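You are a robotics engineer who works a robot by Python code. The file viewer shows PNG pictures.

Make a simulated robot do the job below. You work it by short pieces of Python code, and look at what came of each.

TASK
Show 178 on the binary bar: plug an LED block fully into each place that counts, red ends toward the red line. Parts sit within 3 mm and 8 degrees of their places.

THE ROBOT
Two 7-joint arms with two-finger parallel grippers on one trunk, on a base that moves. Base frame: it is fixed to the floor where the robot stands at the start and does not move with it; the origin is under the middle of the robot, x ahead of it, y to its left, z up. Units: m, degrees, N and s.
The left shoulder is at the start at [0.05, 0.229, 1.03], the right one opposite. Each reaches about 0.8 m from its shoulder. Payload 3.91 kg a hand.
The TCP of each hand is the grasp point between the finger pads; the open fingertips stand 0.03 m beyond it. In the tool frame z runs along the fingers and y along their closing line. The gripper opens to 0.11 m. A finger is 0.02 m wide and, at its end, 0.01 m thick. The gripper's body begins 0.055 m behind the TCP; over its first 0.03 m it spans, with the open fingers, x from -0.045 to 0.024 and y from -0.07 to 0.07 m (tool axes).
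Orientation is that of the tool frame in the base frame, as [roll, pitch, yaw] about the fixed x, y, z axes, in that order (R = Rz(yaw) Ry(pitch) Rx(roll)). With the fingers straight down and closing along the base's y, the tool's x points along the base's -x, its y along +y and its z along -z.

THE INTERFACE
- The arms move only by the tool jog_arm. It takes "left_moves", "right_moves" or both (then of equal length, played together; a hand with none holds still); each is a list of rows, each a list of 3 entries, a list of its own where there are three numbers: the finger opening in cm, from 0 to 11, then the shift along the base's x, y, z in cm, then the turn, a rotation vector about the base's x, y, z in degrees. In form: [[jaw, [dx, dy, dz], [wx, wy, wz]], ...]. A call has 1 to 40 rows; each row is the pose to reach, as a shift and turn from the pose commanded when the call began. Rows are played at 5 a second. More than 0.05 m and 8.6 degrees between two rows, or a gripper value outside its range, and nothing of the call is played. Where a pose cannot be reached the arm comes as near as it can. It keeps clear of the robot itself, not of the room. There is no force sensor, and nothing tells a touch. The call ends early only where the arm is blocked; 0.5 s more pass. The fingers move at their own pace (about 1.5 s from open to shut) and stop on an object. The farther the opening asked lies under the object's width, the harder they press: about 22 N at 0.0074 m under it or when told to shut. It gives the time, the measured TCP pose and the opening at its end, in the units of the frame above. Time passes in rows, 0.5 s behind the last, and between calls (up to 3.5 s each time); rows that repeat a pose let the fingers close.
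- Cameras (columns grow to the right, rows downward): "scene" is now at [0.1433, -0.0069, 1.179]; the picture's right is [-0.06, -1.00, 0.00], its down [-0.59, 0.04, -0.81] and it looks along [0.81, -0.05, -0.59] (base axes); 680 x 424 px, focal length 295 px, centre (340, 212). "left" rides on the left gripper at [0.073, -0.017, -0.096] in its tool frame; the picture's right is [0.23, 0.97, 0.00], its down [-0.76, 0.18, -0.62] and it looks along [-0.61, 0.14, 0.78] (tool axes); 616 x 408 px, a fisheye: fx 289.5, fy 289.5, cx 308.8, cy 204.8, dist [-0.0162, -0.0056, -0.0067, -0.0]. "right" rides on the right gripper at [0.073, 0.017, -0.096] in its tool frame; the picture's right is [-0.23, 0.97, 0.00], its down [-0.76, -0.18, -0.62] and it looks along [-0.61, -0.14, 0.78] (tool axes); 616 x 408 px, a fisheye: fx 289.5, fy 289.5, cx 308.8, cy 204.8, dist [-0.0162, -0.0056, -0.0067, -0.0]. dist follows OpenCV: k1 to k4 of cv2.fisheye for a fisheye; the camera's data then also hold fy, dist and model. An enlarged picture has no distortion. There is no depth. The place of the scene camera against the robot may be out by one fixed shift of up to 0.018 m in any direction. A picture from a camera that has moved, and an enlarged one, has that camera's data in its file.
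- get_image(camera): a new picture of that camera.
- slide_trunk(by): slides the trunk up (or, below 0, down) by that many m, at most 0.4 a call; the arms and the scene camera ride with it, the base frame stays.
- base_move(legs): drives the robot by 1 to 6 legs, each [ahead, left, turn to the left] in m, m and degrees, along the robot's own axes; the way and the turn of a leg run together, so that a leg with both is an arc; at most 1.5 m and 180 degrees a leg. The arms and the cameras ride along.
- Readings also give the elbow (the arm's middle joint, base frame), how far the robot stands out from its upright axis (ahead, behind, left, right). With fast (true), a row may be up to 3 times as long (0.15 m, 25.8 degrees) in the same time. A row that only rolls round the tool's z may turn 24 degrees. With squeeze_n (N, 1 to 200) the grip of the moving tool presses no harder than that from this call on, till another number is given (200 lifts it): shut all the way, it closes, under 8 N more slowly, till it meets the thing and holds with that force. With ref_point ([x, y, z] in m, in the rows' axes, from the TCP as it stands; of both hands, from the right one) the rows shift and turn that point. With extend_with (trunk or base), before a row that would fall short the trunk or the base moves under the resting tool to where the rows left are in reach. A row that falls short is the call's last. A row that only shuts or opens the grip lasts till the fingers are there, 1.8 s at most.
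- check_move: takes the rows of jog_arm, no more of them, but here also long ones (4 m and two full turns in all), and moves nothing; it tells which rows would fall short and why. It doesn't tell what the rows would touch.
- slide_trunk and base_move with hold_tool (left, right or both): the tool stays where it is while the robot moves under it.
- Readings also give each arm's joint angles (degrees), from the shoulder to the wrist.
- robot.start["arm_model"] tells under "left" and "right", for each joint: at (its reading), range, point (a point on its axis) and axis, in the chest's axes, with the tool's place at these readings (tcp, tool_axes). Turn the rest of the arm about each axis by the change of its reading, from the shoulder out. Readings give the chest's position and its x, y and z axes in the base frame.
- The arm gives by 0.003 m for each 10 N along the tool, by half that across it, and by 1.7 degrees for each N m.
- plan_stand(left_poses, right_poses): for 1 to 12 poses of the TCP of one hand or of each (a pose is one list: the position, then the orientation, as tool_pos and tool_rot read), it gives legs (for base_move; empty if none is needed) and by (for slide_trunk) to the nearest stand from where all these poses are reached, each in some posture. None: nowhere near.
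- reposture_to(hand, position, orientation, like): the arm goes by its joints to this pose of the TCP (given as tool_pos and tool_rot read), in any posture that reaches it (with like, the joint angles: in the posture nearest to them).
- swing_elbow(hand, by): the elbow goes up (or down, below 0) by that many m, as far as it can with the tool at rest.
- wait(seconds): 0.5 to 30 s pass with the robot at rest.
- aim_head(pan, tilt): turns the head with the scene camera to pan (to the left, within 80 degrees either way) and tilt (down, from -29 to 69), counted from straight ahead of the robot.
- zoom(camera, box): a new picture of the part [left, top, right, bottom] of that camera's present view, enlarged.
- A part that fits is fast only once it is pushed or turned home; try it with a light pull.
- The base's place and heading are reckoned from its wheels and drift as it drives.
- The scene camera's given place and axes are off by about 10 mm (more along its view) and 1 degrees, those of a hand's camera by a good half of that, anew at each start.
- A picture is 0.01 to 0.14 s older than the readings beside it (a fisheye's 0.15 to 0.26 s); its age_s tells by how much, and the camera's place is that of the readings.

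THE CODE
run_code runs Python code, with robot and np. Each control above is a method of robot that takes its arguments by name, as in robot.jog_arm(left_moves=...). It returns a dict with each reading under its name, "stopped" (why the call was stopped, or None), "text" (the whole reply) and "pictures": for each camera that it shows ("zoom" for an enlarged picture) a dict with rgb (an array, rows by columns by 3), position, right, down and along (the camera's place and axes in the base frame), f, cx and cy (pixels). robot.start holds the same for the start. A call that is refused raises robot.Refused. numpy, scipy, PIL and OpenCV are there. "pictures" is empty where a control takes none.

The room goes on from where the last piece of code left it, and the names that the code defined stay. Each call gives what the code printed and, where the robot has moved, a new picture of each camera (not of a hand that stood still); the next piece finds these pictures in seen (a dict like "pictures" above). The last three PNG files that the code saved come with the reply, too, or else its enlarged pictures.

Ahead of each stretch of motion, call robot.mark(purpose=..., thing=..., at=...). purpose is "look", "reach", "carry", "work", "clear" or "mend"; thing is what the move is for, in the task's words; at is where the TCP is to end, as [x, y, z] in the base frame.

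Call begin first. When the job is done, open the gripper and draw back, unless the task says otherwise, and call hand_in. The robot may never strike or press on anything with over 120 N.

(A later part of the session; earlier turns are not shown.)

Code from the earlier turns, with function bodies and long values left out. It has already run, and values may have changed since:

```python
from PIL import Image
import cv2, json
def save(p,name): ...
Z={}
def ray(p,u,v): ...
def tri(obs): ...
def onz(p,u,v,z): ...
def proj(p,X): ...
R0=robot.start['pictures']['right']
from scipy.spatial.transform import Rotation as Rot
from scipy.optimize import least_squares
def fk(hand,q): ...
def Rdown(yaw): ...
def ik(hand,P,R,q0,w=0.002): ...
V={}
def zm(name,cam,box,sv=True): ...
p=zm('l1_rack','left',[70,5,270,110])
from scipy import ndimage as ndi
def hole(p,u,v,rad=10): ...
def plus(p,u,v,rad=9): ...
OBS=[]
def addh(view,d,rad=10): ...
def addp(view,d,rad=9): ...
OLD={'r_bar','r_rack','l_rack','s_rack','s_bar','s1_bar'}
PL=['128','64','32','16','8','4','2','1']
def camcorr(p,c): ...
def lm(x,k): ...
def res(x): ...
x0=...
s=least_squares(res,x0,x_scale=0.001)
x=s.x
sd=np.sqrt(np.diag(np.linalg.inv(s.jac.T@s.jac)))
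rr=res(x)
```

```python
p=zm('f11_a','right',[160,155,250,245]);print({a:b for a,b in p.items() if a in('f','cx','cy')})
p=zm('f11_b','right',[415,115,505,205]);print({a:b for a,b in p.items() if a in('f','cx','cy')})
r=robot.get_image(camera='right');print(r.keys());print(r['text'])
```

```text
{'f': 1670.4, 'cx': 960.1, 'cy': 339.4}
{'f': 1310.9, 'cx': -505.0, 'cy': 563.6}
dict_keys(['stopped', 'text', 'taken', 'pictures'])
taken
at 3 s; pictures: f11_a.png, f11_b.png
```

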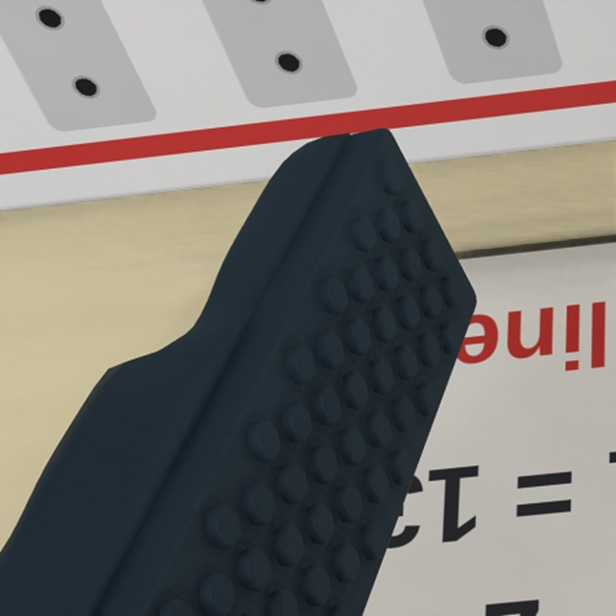

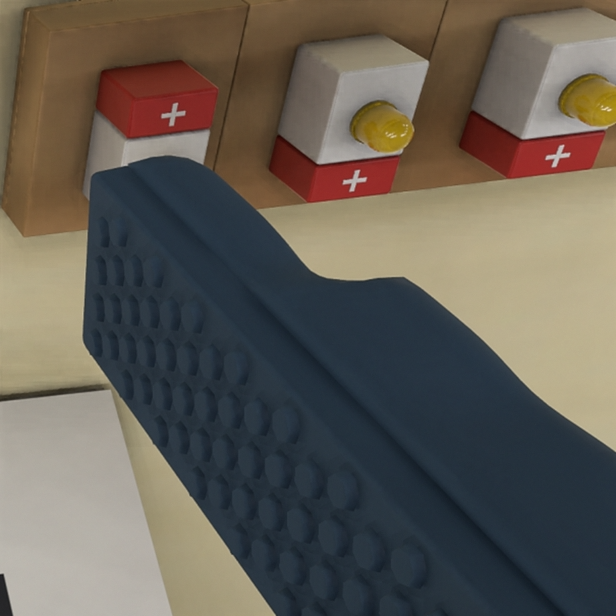

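```python
def Rtool(rpy): return Rot.from_euler('xyz',rpy,degrees=True).as_matrix()
def cam_in_tool(p,pos,rpy):
    Rt=Rtool(rpy);o,R=camcorr(p,np.zeros(6));return Rt.T@(o-np.array(pos)),Rt.T@R
print(cam_in_tool(R0,robot.start['right_tool_pos'],robot.start['right_tool_rot']))
print(cam_in_tool(V['f11_a'],[0.5936,-0.3116,1.0414],[179.8,-0.2,179.9]))
tc,Rc=cam_in_tool(R0,robot.start['right_tool_pos'],robot.start['right_tool_rot'])
for name,c in [('nominal',np.zeros(6)),('fit',x[15:21]),('rot only',np.r_[0,0,0,x[18:21]])]:
    o=tc+Rc@c[:3];R=Rc@Rot.from_rotvec(c[3:6]).as_matrix();print(name,o)
    for view,uv,yy in [('f11_a',(387,127),-.055),('f11_a',(477,301),-.055),('f11_b',(91,173),.055),('f11_b',(83,343),.055)]:
        p=V[view];d=R@np.array([(uv[0]-p['cx'])/p['f'],(uv[1]-p['cy'])/p['f'],1])
        print('  ',o+d*(0.03-o[2])/d[2], o+d*(yy-o[1])/d[1])
```

```text
(array([ 0.0722,  0.0162, -0.0958]), array([[-0.2256, -0.7606, -0.6088],
       [ 0.9742, -0.1763, -0.1406],
       [-0.0004, -0.6248,  0.7808]]))
(array([ 0.0715,  0.0171, -0.0955]), array([[-0.2274, -0.761 , -0.6076],
       [ 0.9738, -0.1754, -0.1448],
       [ 0.0036, -0.6246,  0.781 ]]))
nominal [ 0.0722  0.0162 -0.0958]
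   [ 0.0086 -0.0499  0.03  ] [ 0.0038 -0.055   0.0396]
   [-0.011 -0.05   0.03 ] [-0.0174 -0.055   0.0396]
   [0.0091 0.0624 0.03  ] [0.0192 0.055  0.0099]
   [-0.0105  0.0625  0.03  ] [0.0029 0.055  0.0096]
fit [ 0.0663  0.0133 -0.0945]
   [ 0.0034 -0.0521  0.03  ] [ 0.0006 -0.055   0.0356]
   [-0.0161 -0.0522  0.03  ] [-0.0196 -0.055   0.0353]
   [0.0031 0.0593 0.03  ] [0.009  0.055  0.0185]
   [-0.0163  0.0593  0.03  ] [-0.0086  0.055   0.0184]
rot only [ 0.0722  0.0162 -0.0958]
   [ 0.0086 -0.0498  0.03  ] [ 0.0036 -0.055   0.04  ]
   [-0.0111 -0.0499  0.03  ] [-0.0174 -0.055   0.0397]
   [0.0083 0.0626 0.03  ] [0.0188 0.055  0.0093]
   [-0.0113  0.0627  0.03  ] [0.0025 0.055  0.0092]
at 3 s; pictures: none, as the robot has not moved
```

```python
OBS=[o for o in OBS if not (o[0] in('l_rack',) or (o[0],o[1]) in [('r_rack','B+'),('l1_rack','B+')])]
FOBS=[('f11_a',(387,127),(1,-1,0.11)),('f11_a',(477,301),(-1,-1,0.11)),('f11_b',(91,173),(1,1,0.11)),('f11_b',(83,343),(-1,1,0.11))]
def res2(x):
    c=x[15:21];o=tc+Rc@c[:3];R=Rc@Rot.from_rotvec(c[3:6]).as_matrix();out=[]
    for view,uv,(sx,sy,g) in FOBS:
        p=V[view];X=np.array([sx*x[36],sy*(g/2+x[37]),0.03+x[38]]);cc=R.T@(X-o);s=0.003*p['f']
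        out+=[(p['cx']+p['f']*cc[0]/cc[2]-uv[0])/s,(p['cy']+p['f']*cc[1]/cc[2]-uv[1])/s]
    return np.r_[res(x),out,(x[36]-0.0098)/0.0004,x[37]/0.0008,x[38]/0.001]
s=least_squares(res2,np.r_[x,0.0098,0,0],x_scale=0.001);x=s.x;sd=np.sqrt(np.diag(np.linalg.inv(s.jac.T@s.jac)))
print('bar',x[:3],np.degrees(x[3]),x[4:6],sd[:6]);print('plus',x[6:15],sd[6:15])
for n,i in [('right',15),('left',21),('scene',27)]: print(n,x[i:i+3],np.degrees(x[i+3:i+6]),sd[i:i+3],np.degrees(sd[i+3:i+6]))
print('odo',x[33:36],'fing',x[36:]);rr=res2(x);print(np.sqrt((rr[:2*len(OBS)]**2).mean()),np.abs(rr[:2*len(OBS)]).max(),rr[-11:])
print('cam in tool',tc+Rc@x[15:18])
def corr(p,c):
    o,R=camcorr(p,c);q=dict(p);q['position']=o;q['right'],q['down'],q['along']=R.T;return q
pr=corr(V['f11_b'],x[15:21])
for n,uv in {'C nl':(339,73),'C nr':(429,61),'C fl':(308,202),'C fr':(392,192),'C ml':(316,164),'C mr':(403,153)}.items(): print(n,onz(pr,*uv,x[14]))
```

```text
bar [ 0.6943 -0.2985  0.7718] -6.082904107506722 [0.0523 0.0191] [0.0016 0.0005 0.0031 0.0025 0.0003 0.0001]
plus [ 0.7012  0.      0.7207 -0.0546  0.7152 -0.1066  0.6846 -0.1559  0.792 ] [0.0017 0.0016 0.0018 0.0014 0.0017 0.0011 0.0015 0.0008 0.0028]
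right [-0.0063 -0.0009  0.0036] [-0.3581 -0.0019  0.4045] [0.0004 0.0007 0.0016] [0.1445 0.1334 0.1092]
left [ 0.0005 -0.0041 -0.0043] [ 0.0056 -0.1861  0.5599] [0.0019 0.0016 0.0025] [0.2701 0.2548 0.1435]
scene [-0.0033 -0.0125  0.0129] [-1.6011  0.6243  0.6252] [0.0016 0.0015 0.0015] [0.1136 0.1705 0.1211]
odo [-0.0076 -0.0006  0.0032] fing [ 0.0096 -0.0002 -0.0002]
0.36652460180831 2.1079011843658413 [-0.2414  0.269   0.2023  0.2287  0.0111 -0.4672 -0.1783 -0.2098 -0.4094
 -0.2387 -0.1898]
cam in tool [ 0.0721  0.0097 -0.0924]
C nl [ 0.6836 -0.1151  0.792 ]
C nr [ 0.6858 -0.0931  0.792 ]
C fl [ 0.7188 -0.1179  0.792 ]
C fr [ 0.7212 -0.0959  0.792 ]
C ml [ 0.7079 -0.1173  0.792 ]
C mr [ 0.7102 -0.0951  0.792 ]
at 3 s; pictures: none, as the robot has not moved
```

```python
last=dict(right_tool_pos=[0.5936,-0.3116,1.0414],right_tool_rot=[179.8,-0.2,179.9],right_finger_gap=0.11)
CMD={'p':np.array(last['right_tool_pos']),'R':Rtool(last['right_tool_rot']),'jaw':11.0}
def ease(n):
    t=np.arange(1,n+1)/n;return 0.5-0.5*np.cos(np.pi*t)
def mkrows(poses):
    rows=[]
    for jaw,P,R in poses:
        rows.append([float(jaw),[float(a) for a in (np.array(P)-CMD['p'])*100],[float(a) for a in np.degrees(Rot.from_matrix(R@CMD['R'].T).as_rotvec())]])
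    return rows
def line(P,R,jaw,n):
    w=Rot.from_matrix(R@CMD['R'].T).as_rotvec()
    return [(CMD['jaw']+(jaw-CMD['jaw'])*s,CMD['p']+(np.array(P)-CMD['p'])*s,Rot.from_rotvec(w*s).as_matrix()@CMD['R']) for s in ease(n)]
LOG=[]
def go(poses,**kw):
    global last
    r=robot.jog_arm(right_moves=mkrows(poses),**kw)
    CMD['jaw'],CMD['p'],CMD['R']=poses[-1][0],np.array(poses[-1][1],float),poses[-1][2]
    last=r;LOG.append((dict(CMD),{k:v for k,v in r.items() if k!='pictures'}))
    print('stopped',r['stopped'],'t',r['t'],'pos',r['right_tool_pos'],'rot',r['right_tool_rot'],'gap',r['right_finger_gap'])
    print(' err mm',((np.array(r['right_tool_pos'])-CMD['p'])*1000).round(1),'deg',np.degrees(Rot.from_matrix(Rtool(r['right_tool_rot'])@CMD['R'].T).as_rotvec()).round(2),'q',r['right_joint angles'],'chest',r['chest position'])
    return r
YAW=-6.1
tgt=np.array([0.7024,-0.1055,0.86])
poses=line(tgt,Rdown(YAW),4.4,11)
lrows=[[11.0,[-10.0*s,15.0*s,-2.0*s],[0,0,0]] for s in ease(11)]
c=robot.check_move(right_moves=mkrows(poses),left_moves=lrows);print(c['text'])
```

```text
every row is in reach
at 3 s; pictures: scene
```

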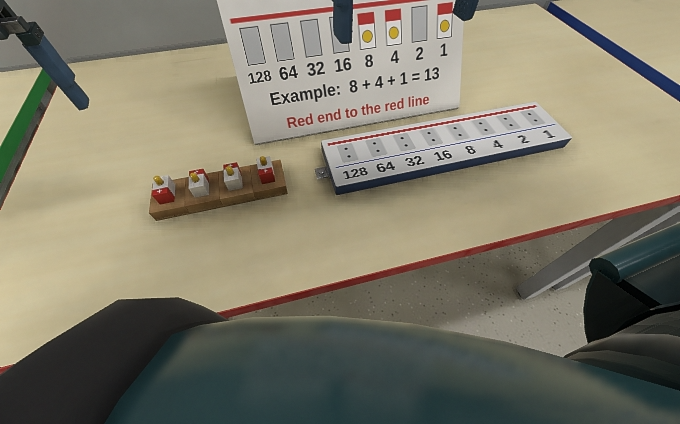

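```python
robot.mark(purpose='reach',thing='LED block (third in the rack)',at=[0.7024,-0.1055,0.804])
r=go(poses,left_moves=lrows);print(r['text'])
```

```text
stopped None t 5.7 pos [0.7015, -0.1049, 0.8606] rot [-179.6, 0.1, 173.8] gap 0.0439
 err mm [-0.9  0.6  0.6] deg [-0.41 -0.06 -0.1 ] q [96.0, 9.2, -94.4, 79.8, -83.7, 88.0, -103.7] chest [0.2234, -0.1193, 1.0283]
t: 5.7
left_tool_pos: [0.63, 0.2325, 0.9329]
left_tool_rot: [180.0, -0.1, 179.9]
left_finger_gap: 0.11
left_joint angles: [90.4, 70.9, -72.7, 108.5, 95.9, -106.7, 38.6]
left_elbow: [0.3912, 0.3966, 1.0329]
right_tool_pos: [0.7015, -0.1049, 0.8606]
right_tool_rot: [-179.6, 0.1, 173.8]
right_finger_gap: 0.0439
right_joint angles: [96.0, 9.2, -94.4, 79.8, -83.7, 88.0, -103.7]
right_elbow: [0.5781, -0.3807, 1.0596]
left joints allow a turn about the tool's z of: [210.0, -130.0]
right joints allow a turn about the tool's z of: [280.0, -60.0]
trunk travel left (down, up): [-0.25, 0.253]
robot x, y, heading: [0.2264, -0.1179, -0.3]
stands out: [0.524, 0.295, 0.581, 0.318]
chest position: [0.2234, -0.1193, 1.0283]
chest axes: [[1.0, -0.0021, 0.0], [0.0021, 1.0, 0.0], [0.0, 0.0, 1.0]]
head pan, tilt: [-20.0, 54.9]
at 6 s; pictures: scene, right, left
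```

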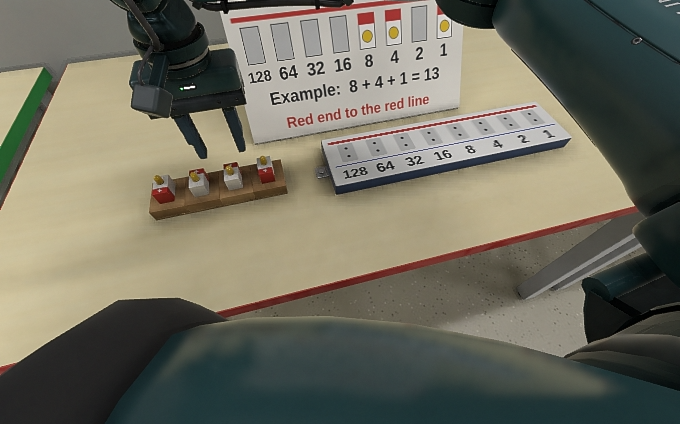

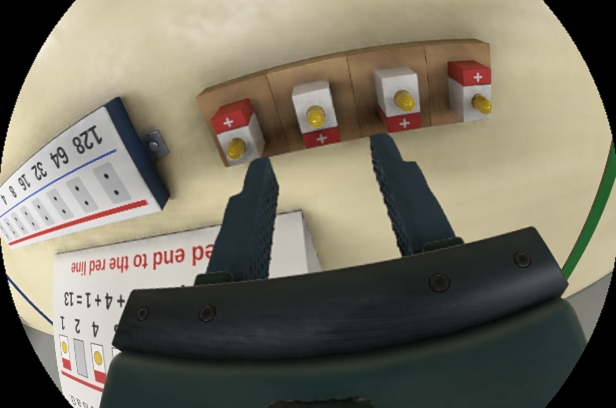

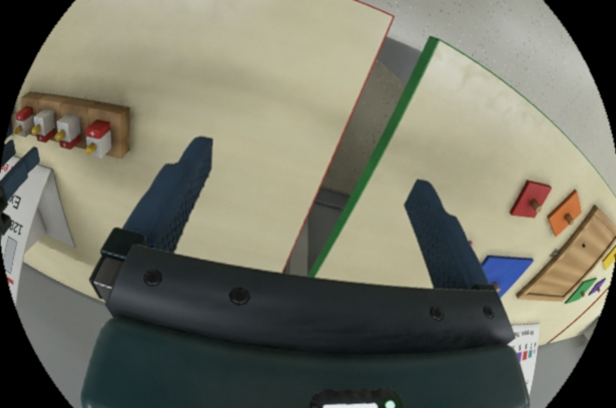

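```python
def zm(name,cam,box,sv=True):
    r=robot.zoom(camera=cam,box=[float(b) for b in box])
    p=dict(r['pictures']['zoom']);p['cam']=cam;p['tp']=np.array(last['right_tool_pos']);p['tr']=list(last['right_tool_rot']);p['gap']=last['right_finger_gap'];p['t']=last.get('t')
    V[name]=p
    if sv: save(p,name+'.png')
    return p
p=zm('r2_CD','right',[195,55,355,185]);print({a:b for a,b in p.items() if a!='rgb'})
print(cam_in_tool(p,p['tp'],p['tr']))
p=zm('r2_AB','right',[355,35,505,165])
p=zm('r2_bar','right',[30,125,150,235])
```

```text
{'position': array([ 0.6313, -0.0802,  0.9566]), 'right': array([ 0.3318,  0.9433, -0.006 ]), 'down': array([ 0.7374, -0.2555,  0.6253]), 'along': array([ 0.5883, -0.2119, -0.7804]), 'f': 956.8, 'cx': 445.0, 'cy': 633.6, 'age_s': 0.187, 'cam': 'right', 'tp': array([ 0.7015, -0.1049,  0.8606]), 'tr': [-179.6, 0.1, 173.8], 'gap': 0.0439, 't': 5.7}
(array([ 0.0723,  0.0163, -0.0962]), array([[-0.228 , -0.7618, -0.6064],
       [ 0.9737, -0.1787, -0.1417],
       [-0.0004, -0.6227,  0.7824]]))
at 6 s; pictures: r2_CD.png, r2_AB.png, r2_bar.png
```

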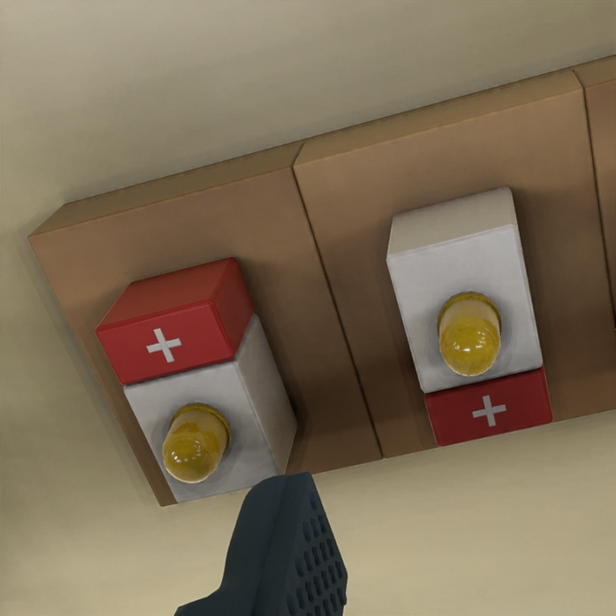

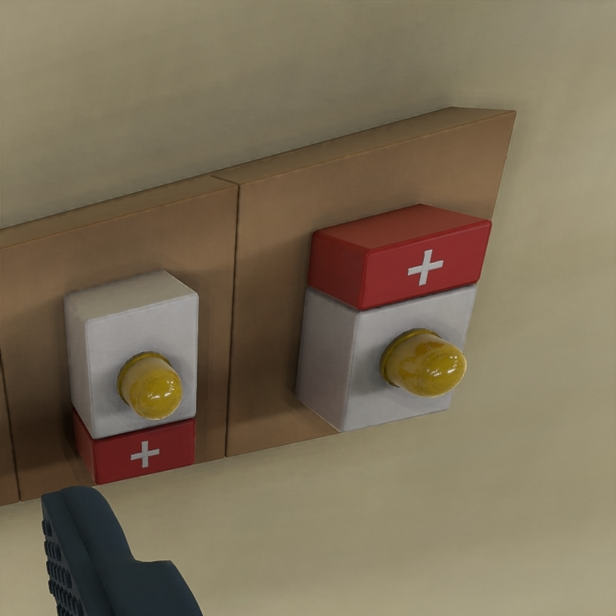

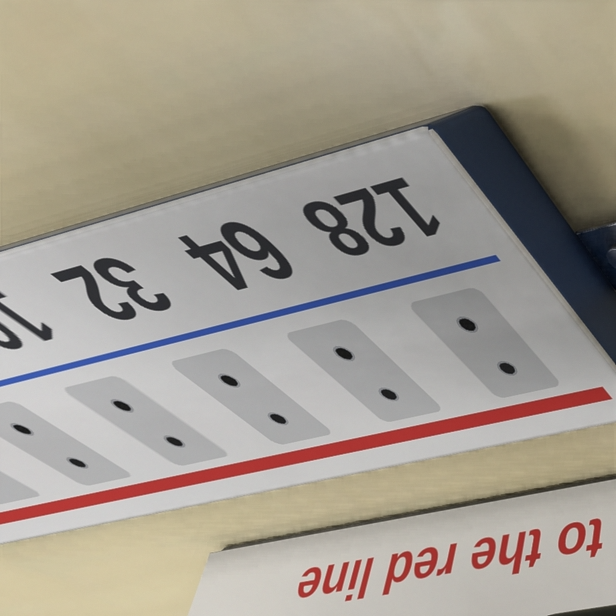

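```python
OBS=[o for o in OBS if o[0] in ('r1_barL','r1_barR','r1_rack','r_bar','r_rack')]
addh('r2_bar',{'128n':(467,325),'128f':(507,369),'64n':(344,354),'64f':(389,395),'32n':(229,381),'32f':(278,419),'16n':(122,406),'16f':(174,442),'8n':(22,429),'8f':(77,463)},rad=14)
addp('r2_CD',{'D+':(163,345),'C+':(489,411)},rad=19)
addp('r2_AB',{'A+':(425,267),'B+':(145,454)},rad=19)
addp('f11_b',{'D+':(173,114),'C+':(354,181),'B+':(557,156)},rad=13)
addh('f11_a',{'2n':(49,18),'2f':(86,87)},rad=16) if False else None
def addc(view,d):
    for k,uv in d.items(): OBS.append((view,k,*uv))
# corner names: block + t/b + n/F + r/l  (n near robot, F far; r = -y side, l = +y side)
addc('r2_CD',{'C.tnr':(388,258),'C.tnl':(518,224),'C.tFr':(436,445),'C.tFl':(552,421),'C.bnr':(392,214),'C.bnl':(510,186),
 'D.tnr':(97,328),'D.tnl':(214,300),'D.tFr':(178,502),'D.bnr':(131,282),'D.bnl':(234,257),'D.bFl':(297,428)})
addc('r2_AB',{'B.tnr':(87,321),'B.tnl':(199,293),'B.tFr':(96,484),'B.tFl':(193,463),'B.bnr':(65,296),'B.bnl':(164,270),
 'A.tnr':(367,251),'A.tnl':(492,221),'A.tFr':(343,431),'A.tFl':(450,409),'A.bnr':(313,233),'A.bnl':(421,204),'A.bFr':(296,395)})
addc('f11_b',{'C.tnr':(339,73),'C.tnl':(429,61),'C.tFr':(308,202),'C.tFl':(392,192),'C.bnr':(297,43),'C.bnl':(384,35)})
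FOBS+=[('r2_CD',(309,473),(1,-1,0.0439)),('r2_CD',(348,573),(-1,-1,0.0439)),('r2_AB',(42,494),(1,1,0.0439))]
ST={'r_bar':'0','r_rack':'0','r1_barL':'1','r1_barR':'1','r1_rack':'1','f11_a':'1','f11_b':'1','r2_CD':'2','r2_AB':'2','r2_bar':'2'}
# nominal camera in the tool frame
tc=np.array([0.0722,0.0163,-0.0960])
_r=np.array([-0.2265,0.9740,0.0]);_a=np.array([-0.6076,-0.1413,0.7816]);_r/=np.linalg.norm(_r);_a-=_r*(_a@_r);_a/=np.linalg.norm(_a);Rc=np.array([_r,np.cross(_a,_r),_a]).T
PAR={'bar':[0.6943,-0.2985,0.7718,np.radians(-6.1),0.0523,0.019],'A':[0.7135,-0.001,-0.106],'B':[0.708,-0.053,-0.106],'C':[0.7024,-0.1055,-0.106],'D':[0.697,-0.157,-0.106],
     'blk':[0.792,0.036,0.022,0.026,0.0123],'cam':list(x[15:21]),'fing':[0.0096,0,0]}
SIG={'0':(0.006,0.005)}
RED={'A':-1,'B':1,'C':1,'D':-1}
def LM(P,k):
    if k[0] in 'ABCD':
        b=P[k[0]];zt,L,W,H,a=P['blk'];ex=np.array([np.cos(b[2]),np.sin(b[2]),0]);ey=np.array([-ex[1],ex[0],0]);c=np.array([b[0],b[1],zt])
        if k[1]=='+': return c+ex*a*RED[k[0]]
        if k[1]=='h': return c+ex*P['bar'][5]*(0.5 if k[2]=='f' else -0.5)+[0,0,-H+P['rz'][0]]
        return c+ex*L/2*(1 if k[3]=='F' else -1)+ey*W/2*(1 if k[4]=='l' else -1)+[0,0,0 if k[2]=='t' else -H]
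    return lm(np.array(P['bar']),k)
def campose(P,view):
    p=V[view];o,R=camcorr(p,np.array(P['cam']));d=P.get('st'+ST.get(view,'x'),np.zeros(6))
    return o+d[:3],Rot.from_rotvec(d[3:]).as_matrix()@R
def cv(view,P=None):
    o,R=campose(P or PAR,view);q=dict(V[view]);q['position']=o;q['right'],q['down'],q['along']=R.T;return q
def camtool(P=None):
    c=np.array((P or PAR)['cam']);return tc+Rc@c[:3],Rc@Rot.from_rotvec(c[3:]).as_matrix()
def bundle(show=True):
    for s_ in set(ST.values()): PAR.setdefault('st'+s_,[0.]*6)
    keys=list(PAR);n=[len(PAR[k]) for k in keys];ix=np.r_[0,np.cumsum(n)]
    un=lambda x:{k:x[ix[i]:ix[i+1]] for i,k in enumerate(keys)}
    def f(x):
        P=un(x);out=[];cp={v:campose(P,v) for v in ST}
        for view,k,u,v in OBS:
            p=V[view];o,R=cp[view];c=R.T@(LM(P,k)-o);s=2.5 if '.' in k else 0.6
            out+=[(p['cx']+p['f']*c[0]/c[2]-u)/s,(p['cy']+p['f']*c[1]/c[2]-v)/s]
        o,R=camtool(P);F=P['fing']
        for view,uv,(sx,sy,g) in FOBS:
            p=V[view];cc=R.T@(np.array([sx*F[0],sy*(g/2+F[1]),0.03+F[2]])-o);s=0.003*p['f']
            out+=[(p['cx']+p['f']*cc[0]/cc[2]-uv[0])/s,(p['cy']+p['f']*cc[1]/cc[2]-uv[1])/s]
        out+=[(F[0]-0.0098)/0.0004,F[1]/0.0008,F[2]/0.001]+list(P['cam'][:3]/0.005)+list(P['cam'][3:]/0.008)
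        if 'rz' in P: out+=[P['rz'][0]/0.002]
        for s_ in set(ST.values()):
            a,b=SIG.get(s_,(0.0004,0.0015));d=P['st'+s_];out+=list(d[:3]/(a if s_!='0' else np.array([a,a,0.0005])))+list(d[3:]/(b if s_!='0' else np.array([0.0015,0.0015,b])))
        return np.array(out)
    s=least_squares(f,np.concatenate([np.array(PAR[k],float) for k in keys]),x_scale=0.001,loss='soft_l1',f_scale=2)
    sd=un(np.sqrt(np.diag(np.linalg.pinv(s.jac.T@s.jac))));PAR.update(un(s.x));rr=f(s.x)
    if show:
        for k in keys: print(k,PAR[k],'+-',sd[k] if not k.startswith('st') else '')
        print('yaws',[round(np.degrees(PAR[k][2]),2) for k in 'ABCD'],np.degrees(PAR['bar'][3]),'cam in tool',camtool()[0],np.degrees(PAR['cam'][3:]))
        print('rms',np.sqrt((rr[:2*len(OBS)]**2).mean()))
        for i,o in enumerate(OBS):
            if np.abs(rr[2*i:2*i+2]).max()>2: print('  out',o[:2],rr[2*i:2*i+2])
        print('fing res',rr[2*len(OBS):2*len(OBS)+2*len(FOBS)])
bundle()
```

```text
bar [ 0.6833 -0.2951  0.7834 -0.0905  0.0516  0.0189] +- [0.0012 0.0005 0.0019 0.0033 0.0001 0.0001]
A [ 0.6983 -0.0001 -0.0873] +- [0.0012 0.0007 0.0093]
B [ 0.6935 -0.0519 -0.0973] +- [0.0011 0.0006 0.0089]
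C [ 0.6888 -0.1036 -0.0948] +- [0.0011 0.0005 0.0071]
D [ 0.6842 -0.1553 -0.0963] +- [0.0011 0.0005 0.0112]
blk [0.8033 0.0351 0.0213 0.0234 0.0125] +- [0.0019 0.0002 0.0002 0.0004 0.0001]
cam [-0.008   0.0019 -0.0063  0.0028  0.0092 -0.0056] +- [0.0004 0.0008 0.0019 0.0023 0.0023 0.0027]
fing [0.0101 0.0042 0.0002] +- [0.0002 0.0006 0.001 ]
st1 [-0.0006  0.0004  0.      0.0016  0.0029  0.0009] +- 
st0 [ 0.0068 -0.0058  0.0002 -0.0003 -0.0008  0.0009] +- 
st2 [ 0.0006 -0.0003 -0.0001 -0.002  -0.0013  0.0009] +- 
yaws [np.float64(-5.0), np.float64(-5.58), np.float64(-5.43), np.float64(-5.52)] -5.183346595169588 cam in tool [ 0.0763  0.0091 -0.1021] [ 0.1602  0.5243 -0.3225]
rms 0.42333649826021674
fing res [-0.711  -1.034  -1.2906 -1.3785  0.8331  1.5601  0.1185  0.7568  1.3272
 -1.4925  0.3249  0.0487 -1.0795  1.1273]
at 6 s; pictures: none, as the robot has not moved
```

```python
p=zm('f4_a','right',[215,150,305,240]);print({a:b for a,b in p.items() if a in('f','cx','cy')})
p=zm('f4_b','right',[350,125,440,215]);print({a:b for a,b in p.items() if a in('f','cx','cy')})
p=zm('s3_hand','scene',[150,100,290,215])
```

```text
{'f': 1876.9, 'cx': 640.3, 'cy': 375.7}
{'f': 1707.1, 'cx': -245.3, 'cy': 537.0}
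at 6 s; pictures: f4_a.png, f4_b.png, s3_hand.png
```

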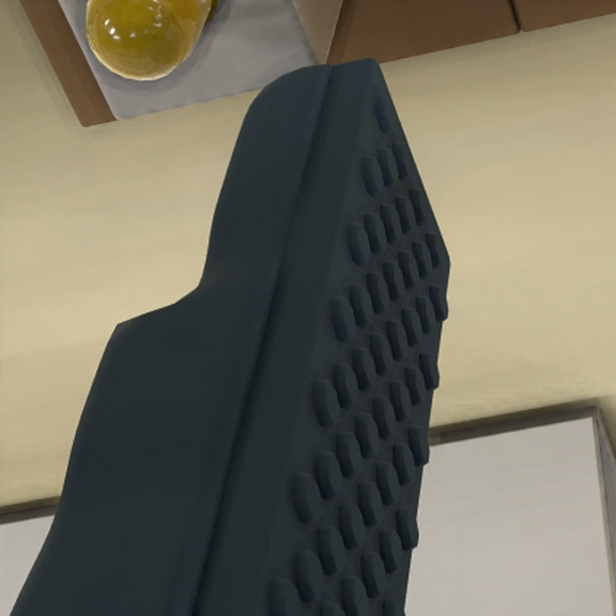

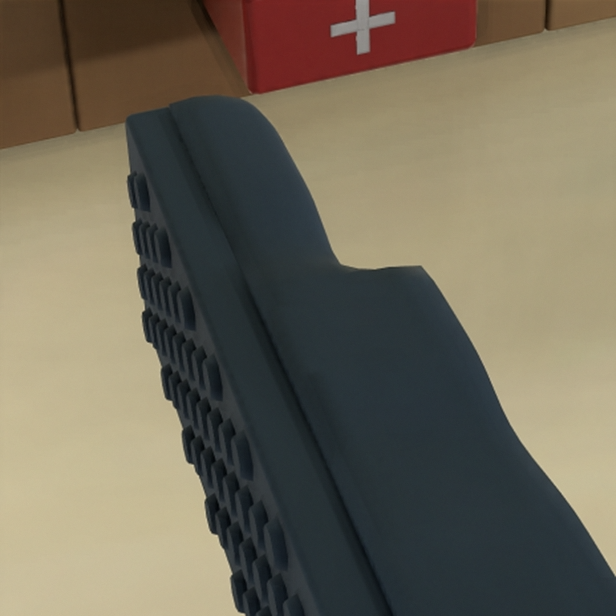

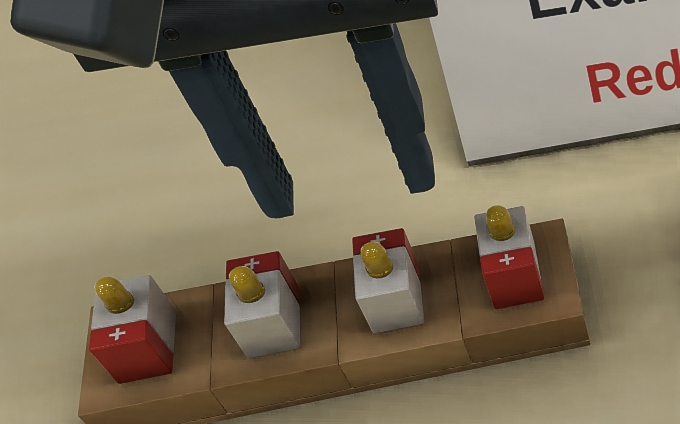

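```python
def tray(view,uv,c):
    o=tc+Rc@c[:3];R=Rc@Rot.from_rotvec(c[3:]).as_matrix();p=V[view]
    d=R@np.array([(uv[0]-p['cx'])/p['f'],(uv[1]-p['cy'])/p['f'],1]);return o,d/np.linalg.norm(d)
def tri2(rs):
    A=np.zeros((3,3));b=np.zeros(3)
    for o,d in rs: M=np.eye(3)-np.outer(d,d);A+=M;b+=M@o
    X=np.linalg.solve(A,b);return X,[round(1000*float(np.linalg.norm(np.cross(X-o,d))),2) for o,d in rs]
pairs={'a near':(-1,(387,127),(376,59)),'a far':(-1,(477,301),(451,265)),'a step':(-1,(108,369),(118,323)),'a seam':(-1,(352,133),(331,65)),
       'b near':(1,(91,173),(126,117)),'b step':(1,(403,277),(421,266)),'b seam':(1,(128,164),(169,105))}
for c in [np.zeros(6),np.r_[0,0,0,PAR['cam'][3:]]]:
  for k,(sy,a,b) in pairs.items():
    o1,d1=tray('f11_'+k[0],a,c);o2,d2=tray('f4_'+k[0],b,c)
    print(k,tri2([(o1-[0,sy*0.055,0],d1),(o2-[0,sy*0.02195,0],d2)]))
  print()
```

```text
a near (array([0.0045, 0.0006, 0.0383]), [0.08, 0.08])
a far (array([-0.0162,  0.0007,  0.0381]), [0.03, 0.03])
a step (array([ 0.0049, -0.0141,  0.0066]), [0.06, 0.06])
a seam (array([ 0.0042, -0.0035,  0.0394]), [0.0, 0.0])
b near (array([0.0044, 0.0108, 0.0392]), [0.13, 0.13])
b step (array([0.0049, 0.0256, 0.0072]), [0.07, 0.07])
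b seam (array([0.0049, 0.0144, 0.0387]), [0.07, 0.07])

a near (array([0.0041, 0.0017, 0.0391]), [0.04, 0.04])
a far (array([-0.0168,  0.002 ,  0.0389]), [0.07, 0.07])
a step (array([ 0.0041, -0.0133,  0.0075]), [0.16, 0.16])
a seam (array([ 0.0037, -0.0024,  0.0402]), [0.12, 0.12])
b near (array([0.0052, 0.012 , 0.039 ]), [0.25, 0.25])
b step (array([0.0058, 0.0266, 0.0067]), [0.17, 0.17])
b seam (array([0.0057, 0.0156, 0.0384]), [0.19, 0.19])
at 6 s; pictures: none, as the robot has not moved
```

```python
c=np.r_[0,0,0,PAR['cam'][3:]*0]
for a,b in zip([(122,232),(158,272),(194,316),(237,367),(286,424),(344,490)],[(137,190),(160,245),(186,310),(213,378),(243,455),(277,542)]):
    o1,d1=tray('f11_b',a,c);o2,d2=tray('f4_b',b,c);print(tri2([(o1-[0,0.055,0],d1),(o2-[0,0.02195,0],d2)]))
for a,b in zip([(394,182),(366,235),(334,294),(300,362),(262,440),(221,526)],[(382,115),(370,175),(356,243),(341,319),(324,402),(304,497)]):
    o1,d1=tray('f11_a',a,c);o2,d2=tray('f4_a',b,c);print(tri2([(o1+[0,0.055,0],d1),(o2+[0,0.02195,0],d2)]))
p=zm('s3_tips','scene',[175,125,275,195]);print({a:b for a,b in p.items() if a in('f','cx','cy')})
```

```text
(array([0.0038, 0.0096, 0.027 ]), [0.15, 0.15])
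(array([0.0036, 0.0098, 0.0184]), [0.13, 0.13])
(array([0.0027, 0.0102, 0.0108]), [0.09, 0.09])
(array([0.0023, 0.0103, 0.0023]), [0.05, 0.05])
(array([ 0.0021,  0.0104, -0.0065]), [0.05, 0.05])
(array([ 0.0022,  0.0105, -0.0156]), [0.01, 0.01])
(array([0.0007, 0.0003, 0.0354]), [0.24, 0.24])
(array([0.001 , 0.0004, 0.026 ]), [0.13, 0.13])
(array([0.0014, 0.0006, 0.0166]), [0.02, 0.02])
(array([0.0016, 0.0007, 0.0072]), [0.08, 0.08])
(array([ 0.0019,  0.0009, -0.0023]), [0.02, 0.02])
(array([ 0.0017,  0.0008, -0.0112]), [0.03, 0.03])
{'f': 1786.6, 'cx': 1036.6, 'cy': 527.0}
at 6 s; pictures: s3_tips.png
```

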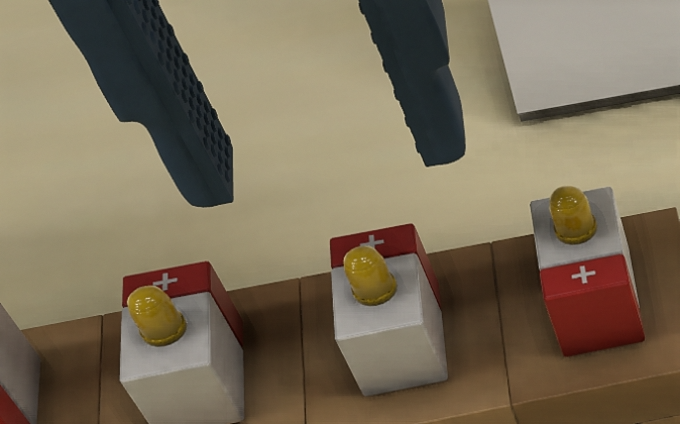

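```python
ps=V['s3_tips']
for z in [0.8306]:
    a=onz(ps,232,202,z);b=onz(ps,426,166,z);c=onz(ps,232,145,z);print(a,b,c,np.linalg.norm(a-b),np.linalg.norm(a-c))
for z in [0.792,0.803]:
    a=onz(ps,335,339,z);b=onz(ps,423,324,z);c=onz(ps,414,224,z);print(a,b,c,np.linalg.norm(a-b),np.linalg.norm(b-c))
    a=onz(ps,165,280,z);b=onz(ps,372,241,z);print('pitch',np.linalg.norm(a-b))
g=robot.get_image(camera='right')['pictures']['right'];print(g['position'],g['age_s'])
a=last['pictures']['right'];print(a['position'],a['age_s'])
b=seen['right'] if 'right' in seen else a
out=np.hstack([cv2.resize(q['rgb'][110:260,220:440],None,fx=2,fy=2) for q in (a,g)])
Image.fromarray(out).save('cmp.png')
```

```text
[ 0.7039 -0.0741  0.8306] [ 0.7002 -0.1209  0.8306] [ 0.7246 -0.0761  0.8306] 0.04691240933747527 0.020793429509847885
[ 0.6886 -0.0848  0.792 ] [ 0.6859 -0.1071  0.792 ] [ 0.7233 -0.1105  0.792 ] 0.022455580354104592 0.03752902581628723
pitch 0.05405300276916075
[ 0.6776 -0.0868  0.803 ] [ 0.675  -0.1084  0.803 ] [ 0.7112 -0.1118  0.803 ] 0.021753843468038808 0.03635624375952811
pitch 0.05236384643262446
[ 0.6313 -0.0802  0.9566] 0.187
Traceback (most recent call last):
  File "code22", line 9, in <module>
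    a=last['pictures']['right'];print(a['position'],a['age_s'])
      ~~~~~~~~~~~~~~~~^^^^^^^^^
KeyError: 'right'
at 6 s; pictures: none, as the robot has not moved
```

```python
r=robot.wait(seconds=0.5);last=r;print(r['t'],r['right_tool_pos'],r['right_tool_rot'],r['right_finger_gap'])
p=zm('f5_a','right',[215,150,305,240]);print({a:b for a,b in p.items() if a!='rgb'})
p=zm('f5_b','right',[350,125,440,215])
```

```text
6.2 [0.7015, -0.105, 0.8607] [-179.7, 0.1, 173.7] 0.0439
{'position': array([ 0.6312, -0.0803,  0.9566]), 'right': array([ 0.3317,  0.9434, -0.0057]), 'down': array([ 0.7373, -0.2556,  0.6254]), 'along': array([ 0.5885, -0.2116, -0.7803]), 'f': 1876.9, 'cx': 640.3, 'cy': 375.7, 'age_s': 0.199, 'cam': 'right', 'tp': array([ 0.7015, -0.105 ,  0.8607]), 'tr': [-179.7, 0.1, 173.7], 'gap': 0.0439, 't': 6.2}
at 6 s; pictures: scene, f5_a.png, f5_b.png
```

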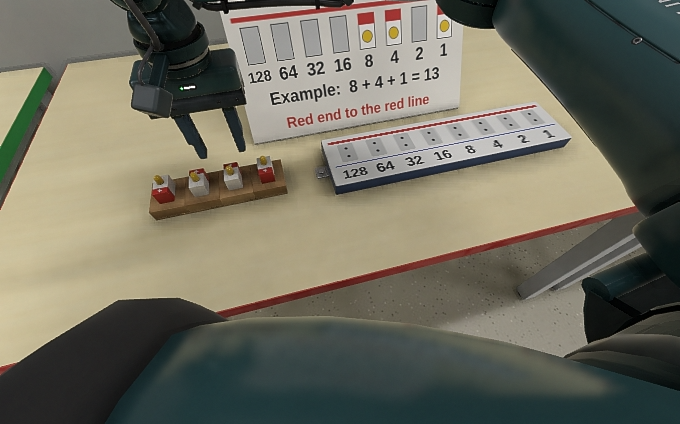

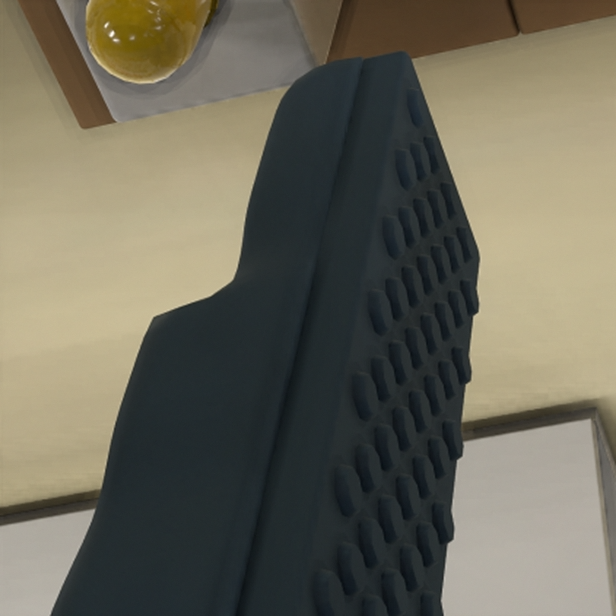

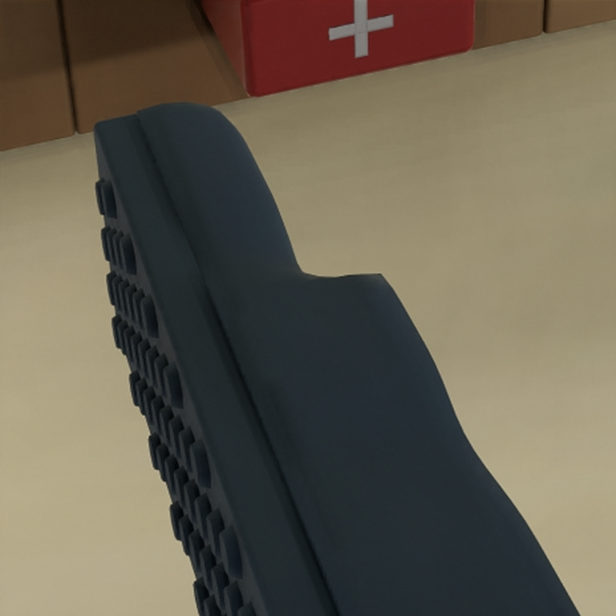

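```python
old={k:V[k] for k in ['r2_CD','r2_AB','r2_bar']}
zm('r2_CD','right',[195,55,355,185],sv=False);zm('r2_AB','right',[355,35,505,165],sv=False);zm('r2_bar','right',[30,125,150,235],sv=False)
def track(p0,p1,u,v,h=14,s=8):
    a=cv2.cvtColor(p0['rgb'].astype(np.uint8),cv2.COLOR_RGB2GRAY);b=cv2.cvtColor(p1['rgb'].astype(np.uint8),cv2.COLOR_RGB2GRAY)
    q,st,_=cv2.calcOpticalFlowPyrLK(a,b,np.float32([[[u,v]]]),None,winSize=(2*h+1,2*h+1),maxLevel=1);return q[0,0]
new=[]
for view,k,u,v in OBS:
    if view in old:
        u2,v2=track(old[view],V[view],u,v)
        if k[-1]=='+': u2,v2=plus(V[view],u2,v2,rad=19)
        elif '.' not in k: u2,v2=hole(V[view],u2,v2,rad=14)
        new.append((view,k,float(u2),float(v2)))
        if '.' not in k: print(k,round(u2-u,1),round(v2-v,1),end='; ')
    else: new.append((view,k,u,v))
OBS=new
pairs={'a near':(-1,(387,127),(407,52)),'a far':(-1,(477,301),(480,259)),'a step':(-1,(108,369),(154,316)),'a seam':(-1,(352,133),(362,58)),
       'b near':(1,(91,173),(94,125)),'b step':(1,(403,277),(382,274)),'b seam':(1,(128,164),(137,112))}
print()
for k,(sy,a,b) in pairs.items():
    o1,d1=tray('f11_'+k[0],a,np.zeros(6));o2,d2=tray('f5_'+k[0],b,np.zeros(6))
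    print(k,tri2([(o1-[0,sy*0.055,0],d1),(o2-[0,sy*0.02195,0],d2)]))
FOBS=FOBS[:4]+[('f5_a',(407,52),(1,-1,0.0439)),('f5_a',(480,259),(-1,-1,0.0439)),('f5_b',(94,125),(1,1,0.0439))]
SIG['1']=(np.array([0.006,0.004,0.0007]),0.003)
bundle()
```

```text
128n -0.4 0.6; 128f -0.4 0.6; 64n -0.5 0.6; 64f -0.5 0.5; 32n -0.7 0.6; 32f -0.6 0.5; 16n -0.8 0.5; 16f -0.7 0.6; 8n -1.1 0.5; 8f -1.0 0.5; D+ -0.3 1.7; C+ -0.5 1.6; A+ -1.2 2.1; B+ -0.7 1.3; 
a near (array([0.0095, 0.0058, 0.0285]), [0.05, 0.05])
a far (array([-0.0097,  0.0059,  0.0282]), [0.01, 0.01])
a step (array([ 0.0099, -0.0078, -0.0009]), [0.06, 0.06])
a seam (array([0.0093, 0.0021, 0.0293]), [0.01, 0.01])
b near (array([0.0096, 0.0071, 0.0289]), [0.17, 0.17])
b step (array([ 0.0098,  0.0209, -0.0004]), [0.08, 0.08])
b seam (array([0.0099, 0.0104, 0.0286]), [0.08, 0.08])
bar [ 0.6848 -0.2962  0.7758 -0.1035  0.0518  0.0189] +- [0.0011 0.0012 0.0019 0.0038 0.0002 0.0001]
A [ 0.7036 -0.0011 -0.1146] +- [0.001  0.0007 0.0109]
B [ 0.698  -0.0526 -0.1053] +- [0.0009 0.0005 0.0092]
C [ 0.6927 -0.1043 -0.1071] +- [0.0009 0.0005 0.0073]
D [ 0.6875 -0.156  -0.11  ] +- [0.0009 0.0006 0.0114]
blk [0.7955 0.0351 0.0214 0.0235 0.0126] +- [0.0018 0.0003 0.0002 0.0004 0.0001]
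cam [-0.0064 -0.      0.0022 -0.0016  0.0005  0.003 ] +- [0.0004 0.0008 0.0014 0.0028 0.0027 0.0028]
fing [ 0.0097  0.0005 -0.0001] +- [0.0002 0.0004 0.001 ]
st1 [-0.0061  0.0016  0.0002  0.0018 -0.     -0.0006] +- 
st0 [ 0.0036 -0.001  -0.      0.      0.     -0.0015] +- 
st2 [ 0.     -0.     -0.     -0.0004 -0.0001  0.0003] +- 
yaws [np.float64(-6.56), np.float64(-6.04), np.float64(-6.13), np.float64(-6.3)] -5.931548502818829 cam in tool [ 0.0724  0.0098 -0.0943] [-0.0892  0.0265  0.1734]
rms 0.6410864158143638
  out ('r2_AB', 'B.tFr') [ 5.4134 -0.4601]
  out ('r2_AB', 'A.tFl') [ 2.1236 -0.2149]
fing res [-0.0264  0.1814  0.0984  0.0484  0.1587  0.2725 -0.04    0.2643  0.0031
 -0.3012  0.0009 -0.1965 -0.2813 -0.2848]
at 6 s; pictures: 040_zoom.png, 041_zoom.png, 042_zoom.png
```

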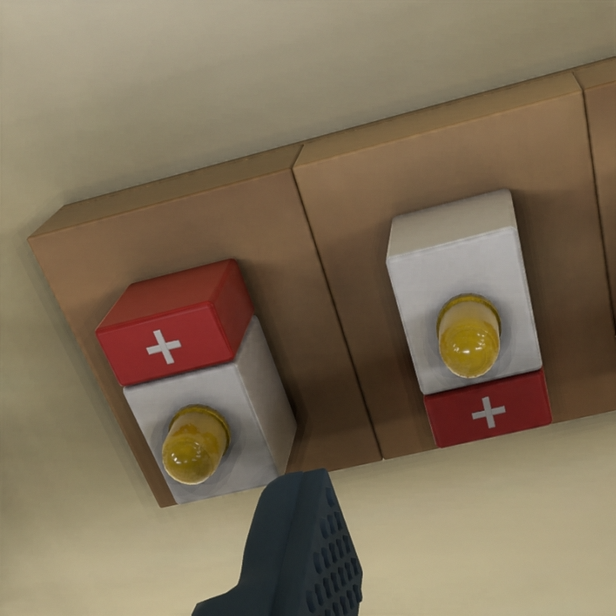

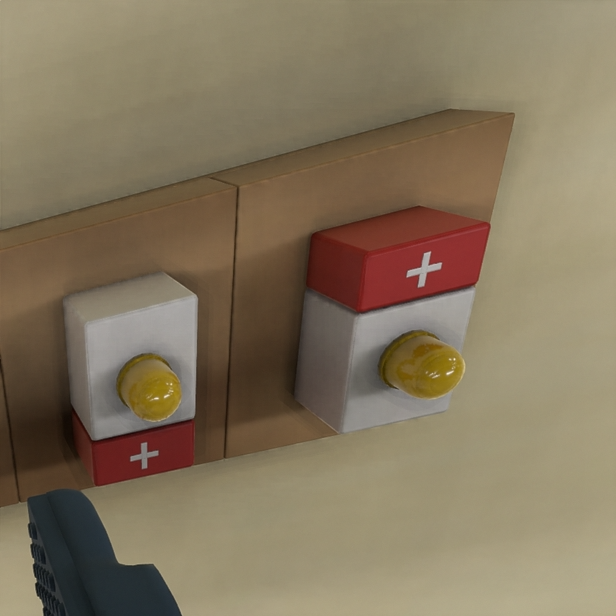

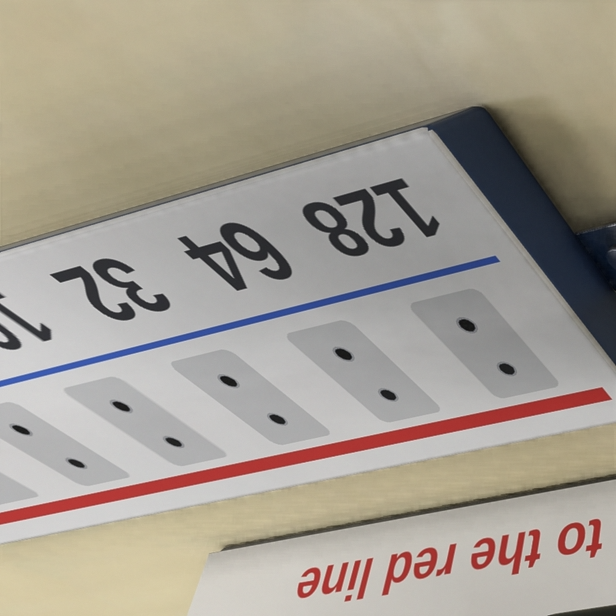

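```python
def sync():
    CMD['p']=np.array(last['right_tool_pos'],float);CMD['R']=Rtool(last['right_tool_rot'])
def settle():
    global last
    last=robot.wait(seconds=0.5);print('rest',last['t'],last['right_tool_pos'],last['right_tool_rot'],last['right_finger_gap'])
sync()
P1=np.array([0.6930,-0.1043,0.807]);p0=CMD['p'].copy();R1=Rdown(-6.1)
poses=[]
for (jaw,P,R),sx in zip(line(P1,R1,4.4,6),[0.3,0.7,0.95,1,1,1]):
    P=P.copy();P[:2]=p0[:2]+(P1[:2]-p0[:2])*sx;poses.append((jaw,P,R))
robot.mark(purpose='reach',thing='LED block (third in the rack)',at=[float(a) for a in P1])
go(poses);settle()
p=zm('r3_C','right',[265,105,405,245]);p=zm('r3_D','right',[160,110,290,240]);p=zm('r3_AB','right',[400,70,560,210])
```

```text
stopped None t 7.7 pos [0.693, -0.1033, 0.8076] rot [179.9, 0.2, 174.2] gap 0.0439
 err mm [0.  1.  0.6] deg [ 0.08 -0.21  0.3 ] q [91.2, 9.6, -97.4, 82.0, -88.0, 82.8, -102.2] chest [0.2234, -0.1193, 1.0283]
rest 8.2 [0.693, -0.1033, 0.8077] [179.9, 0.2, 174.2] 0.0439
at 8 s; pictures: scene, right, r3_C.png, r3_D.png, r3_AB.png
```

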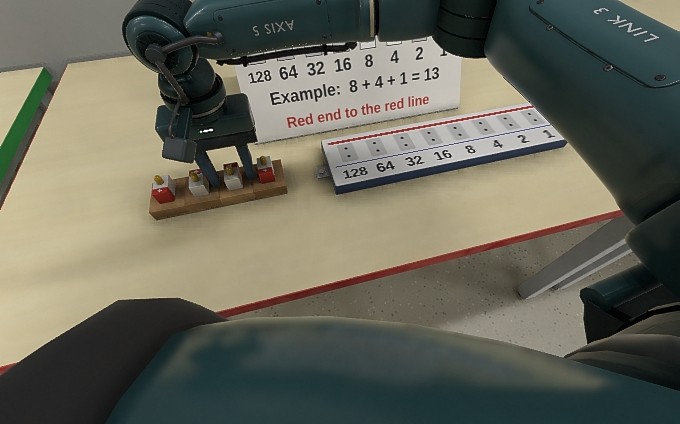

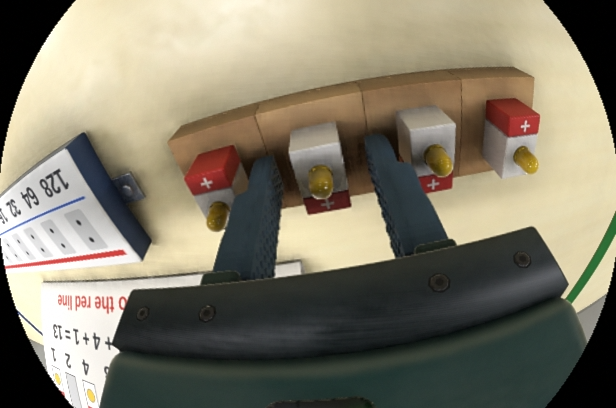

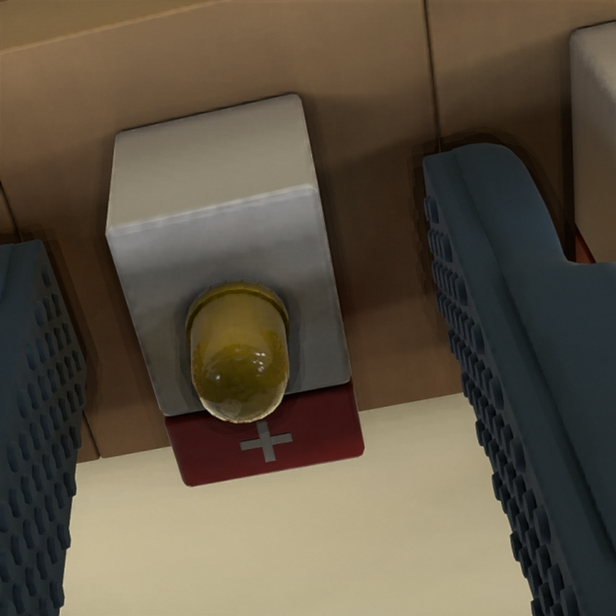

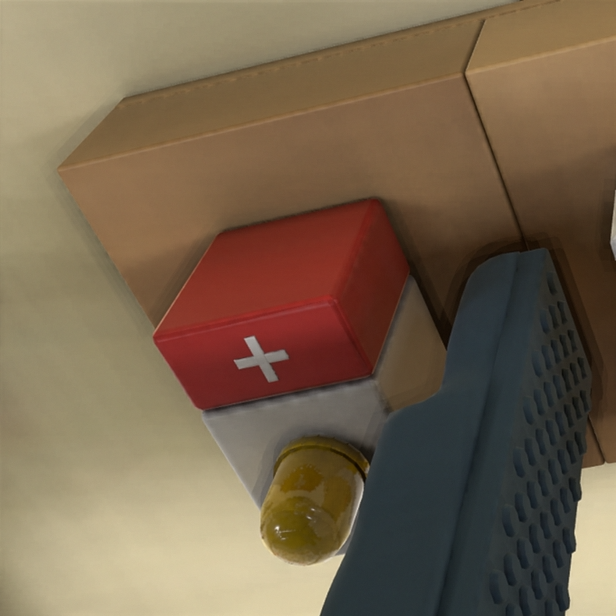

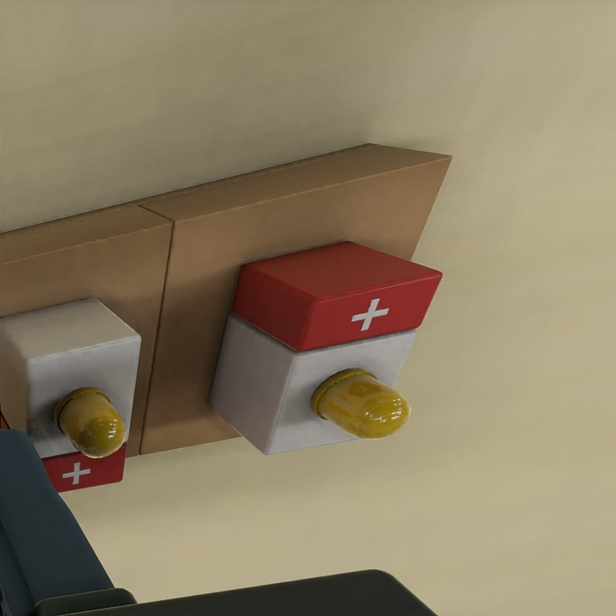

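```python
p=zm('r3_bar','right',[8,160,128,270])
OBS=[o for o in OBS if (o[0],o[1])!=('r2_AB','B.tFr')]
for k in ['r3_C','r3_D','r3_AB','r3_bar']: ST[k]='3'
addp('r3_D',{'D+':(261,359)},rad=29);addp('r3_AB',{'A+':(370,315),'B+':(76,473)},rad=19)
addc('r3_C',{'C.tnr':(106,232),'C.tnl':(318,186),'C.tFr':(186,488),'C.tFl':(366,455),'C.bnr':(115,131),'C.bnl':(300,92)})
addc('r3_D',{'D.tnr':(153,337),'D.tnl':(334,299),'D.bnr':(219,232),'D.bnl':(378,196)})
addc('r3_AB',{'A.tnr':(314,299),'A.tnl':(443,272),'A.tFr':(266,455),'A.bnr':(242,265),'A.bnl':(349,240),'A.bFr':(208,402),'B.tnr':(27,360),'B.tnl':(142,336),'B.bnl':(96,296),'B.tFl':(122,481)})
print(plus(V['r3_C'],266,442,rad=28))
for k in ['128n','128f','64n','64f','32n','32f','16n','16f']: print(k,proj(cv('r3_bar'),LM(PAR,k)))
```

```text
(np.float64(265.9233747684617), np.float64(442.2807862259814))
128n [449.2654 316.5426]
128f [494.7383 353.1392]
64n [328.9526 340.9681]
64f [380.0361 374.6843]
32n [217.9982 363.4938]
32f [273.7317 394.6521]
16n [115.3512 384.3329]
16f [174.9353 413.2095]
at 8 s; pictures: r3_bar.png
```

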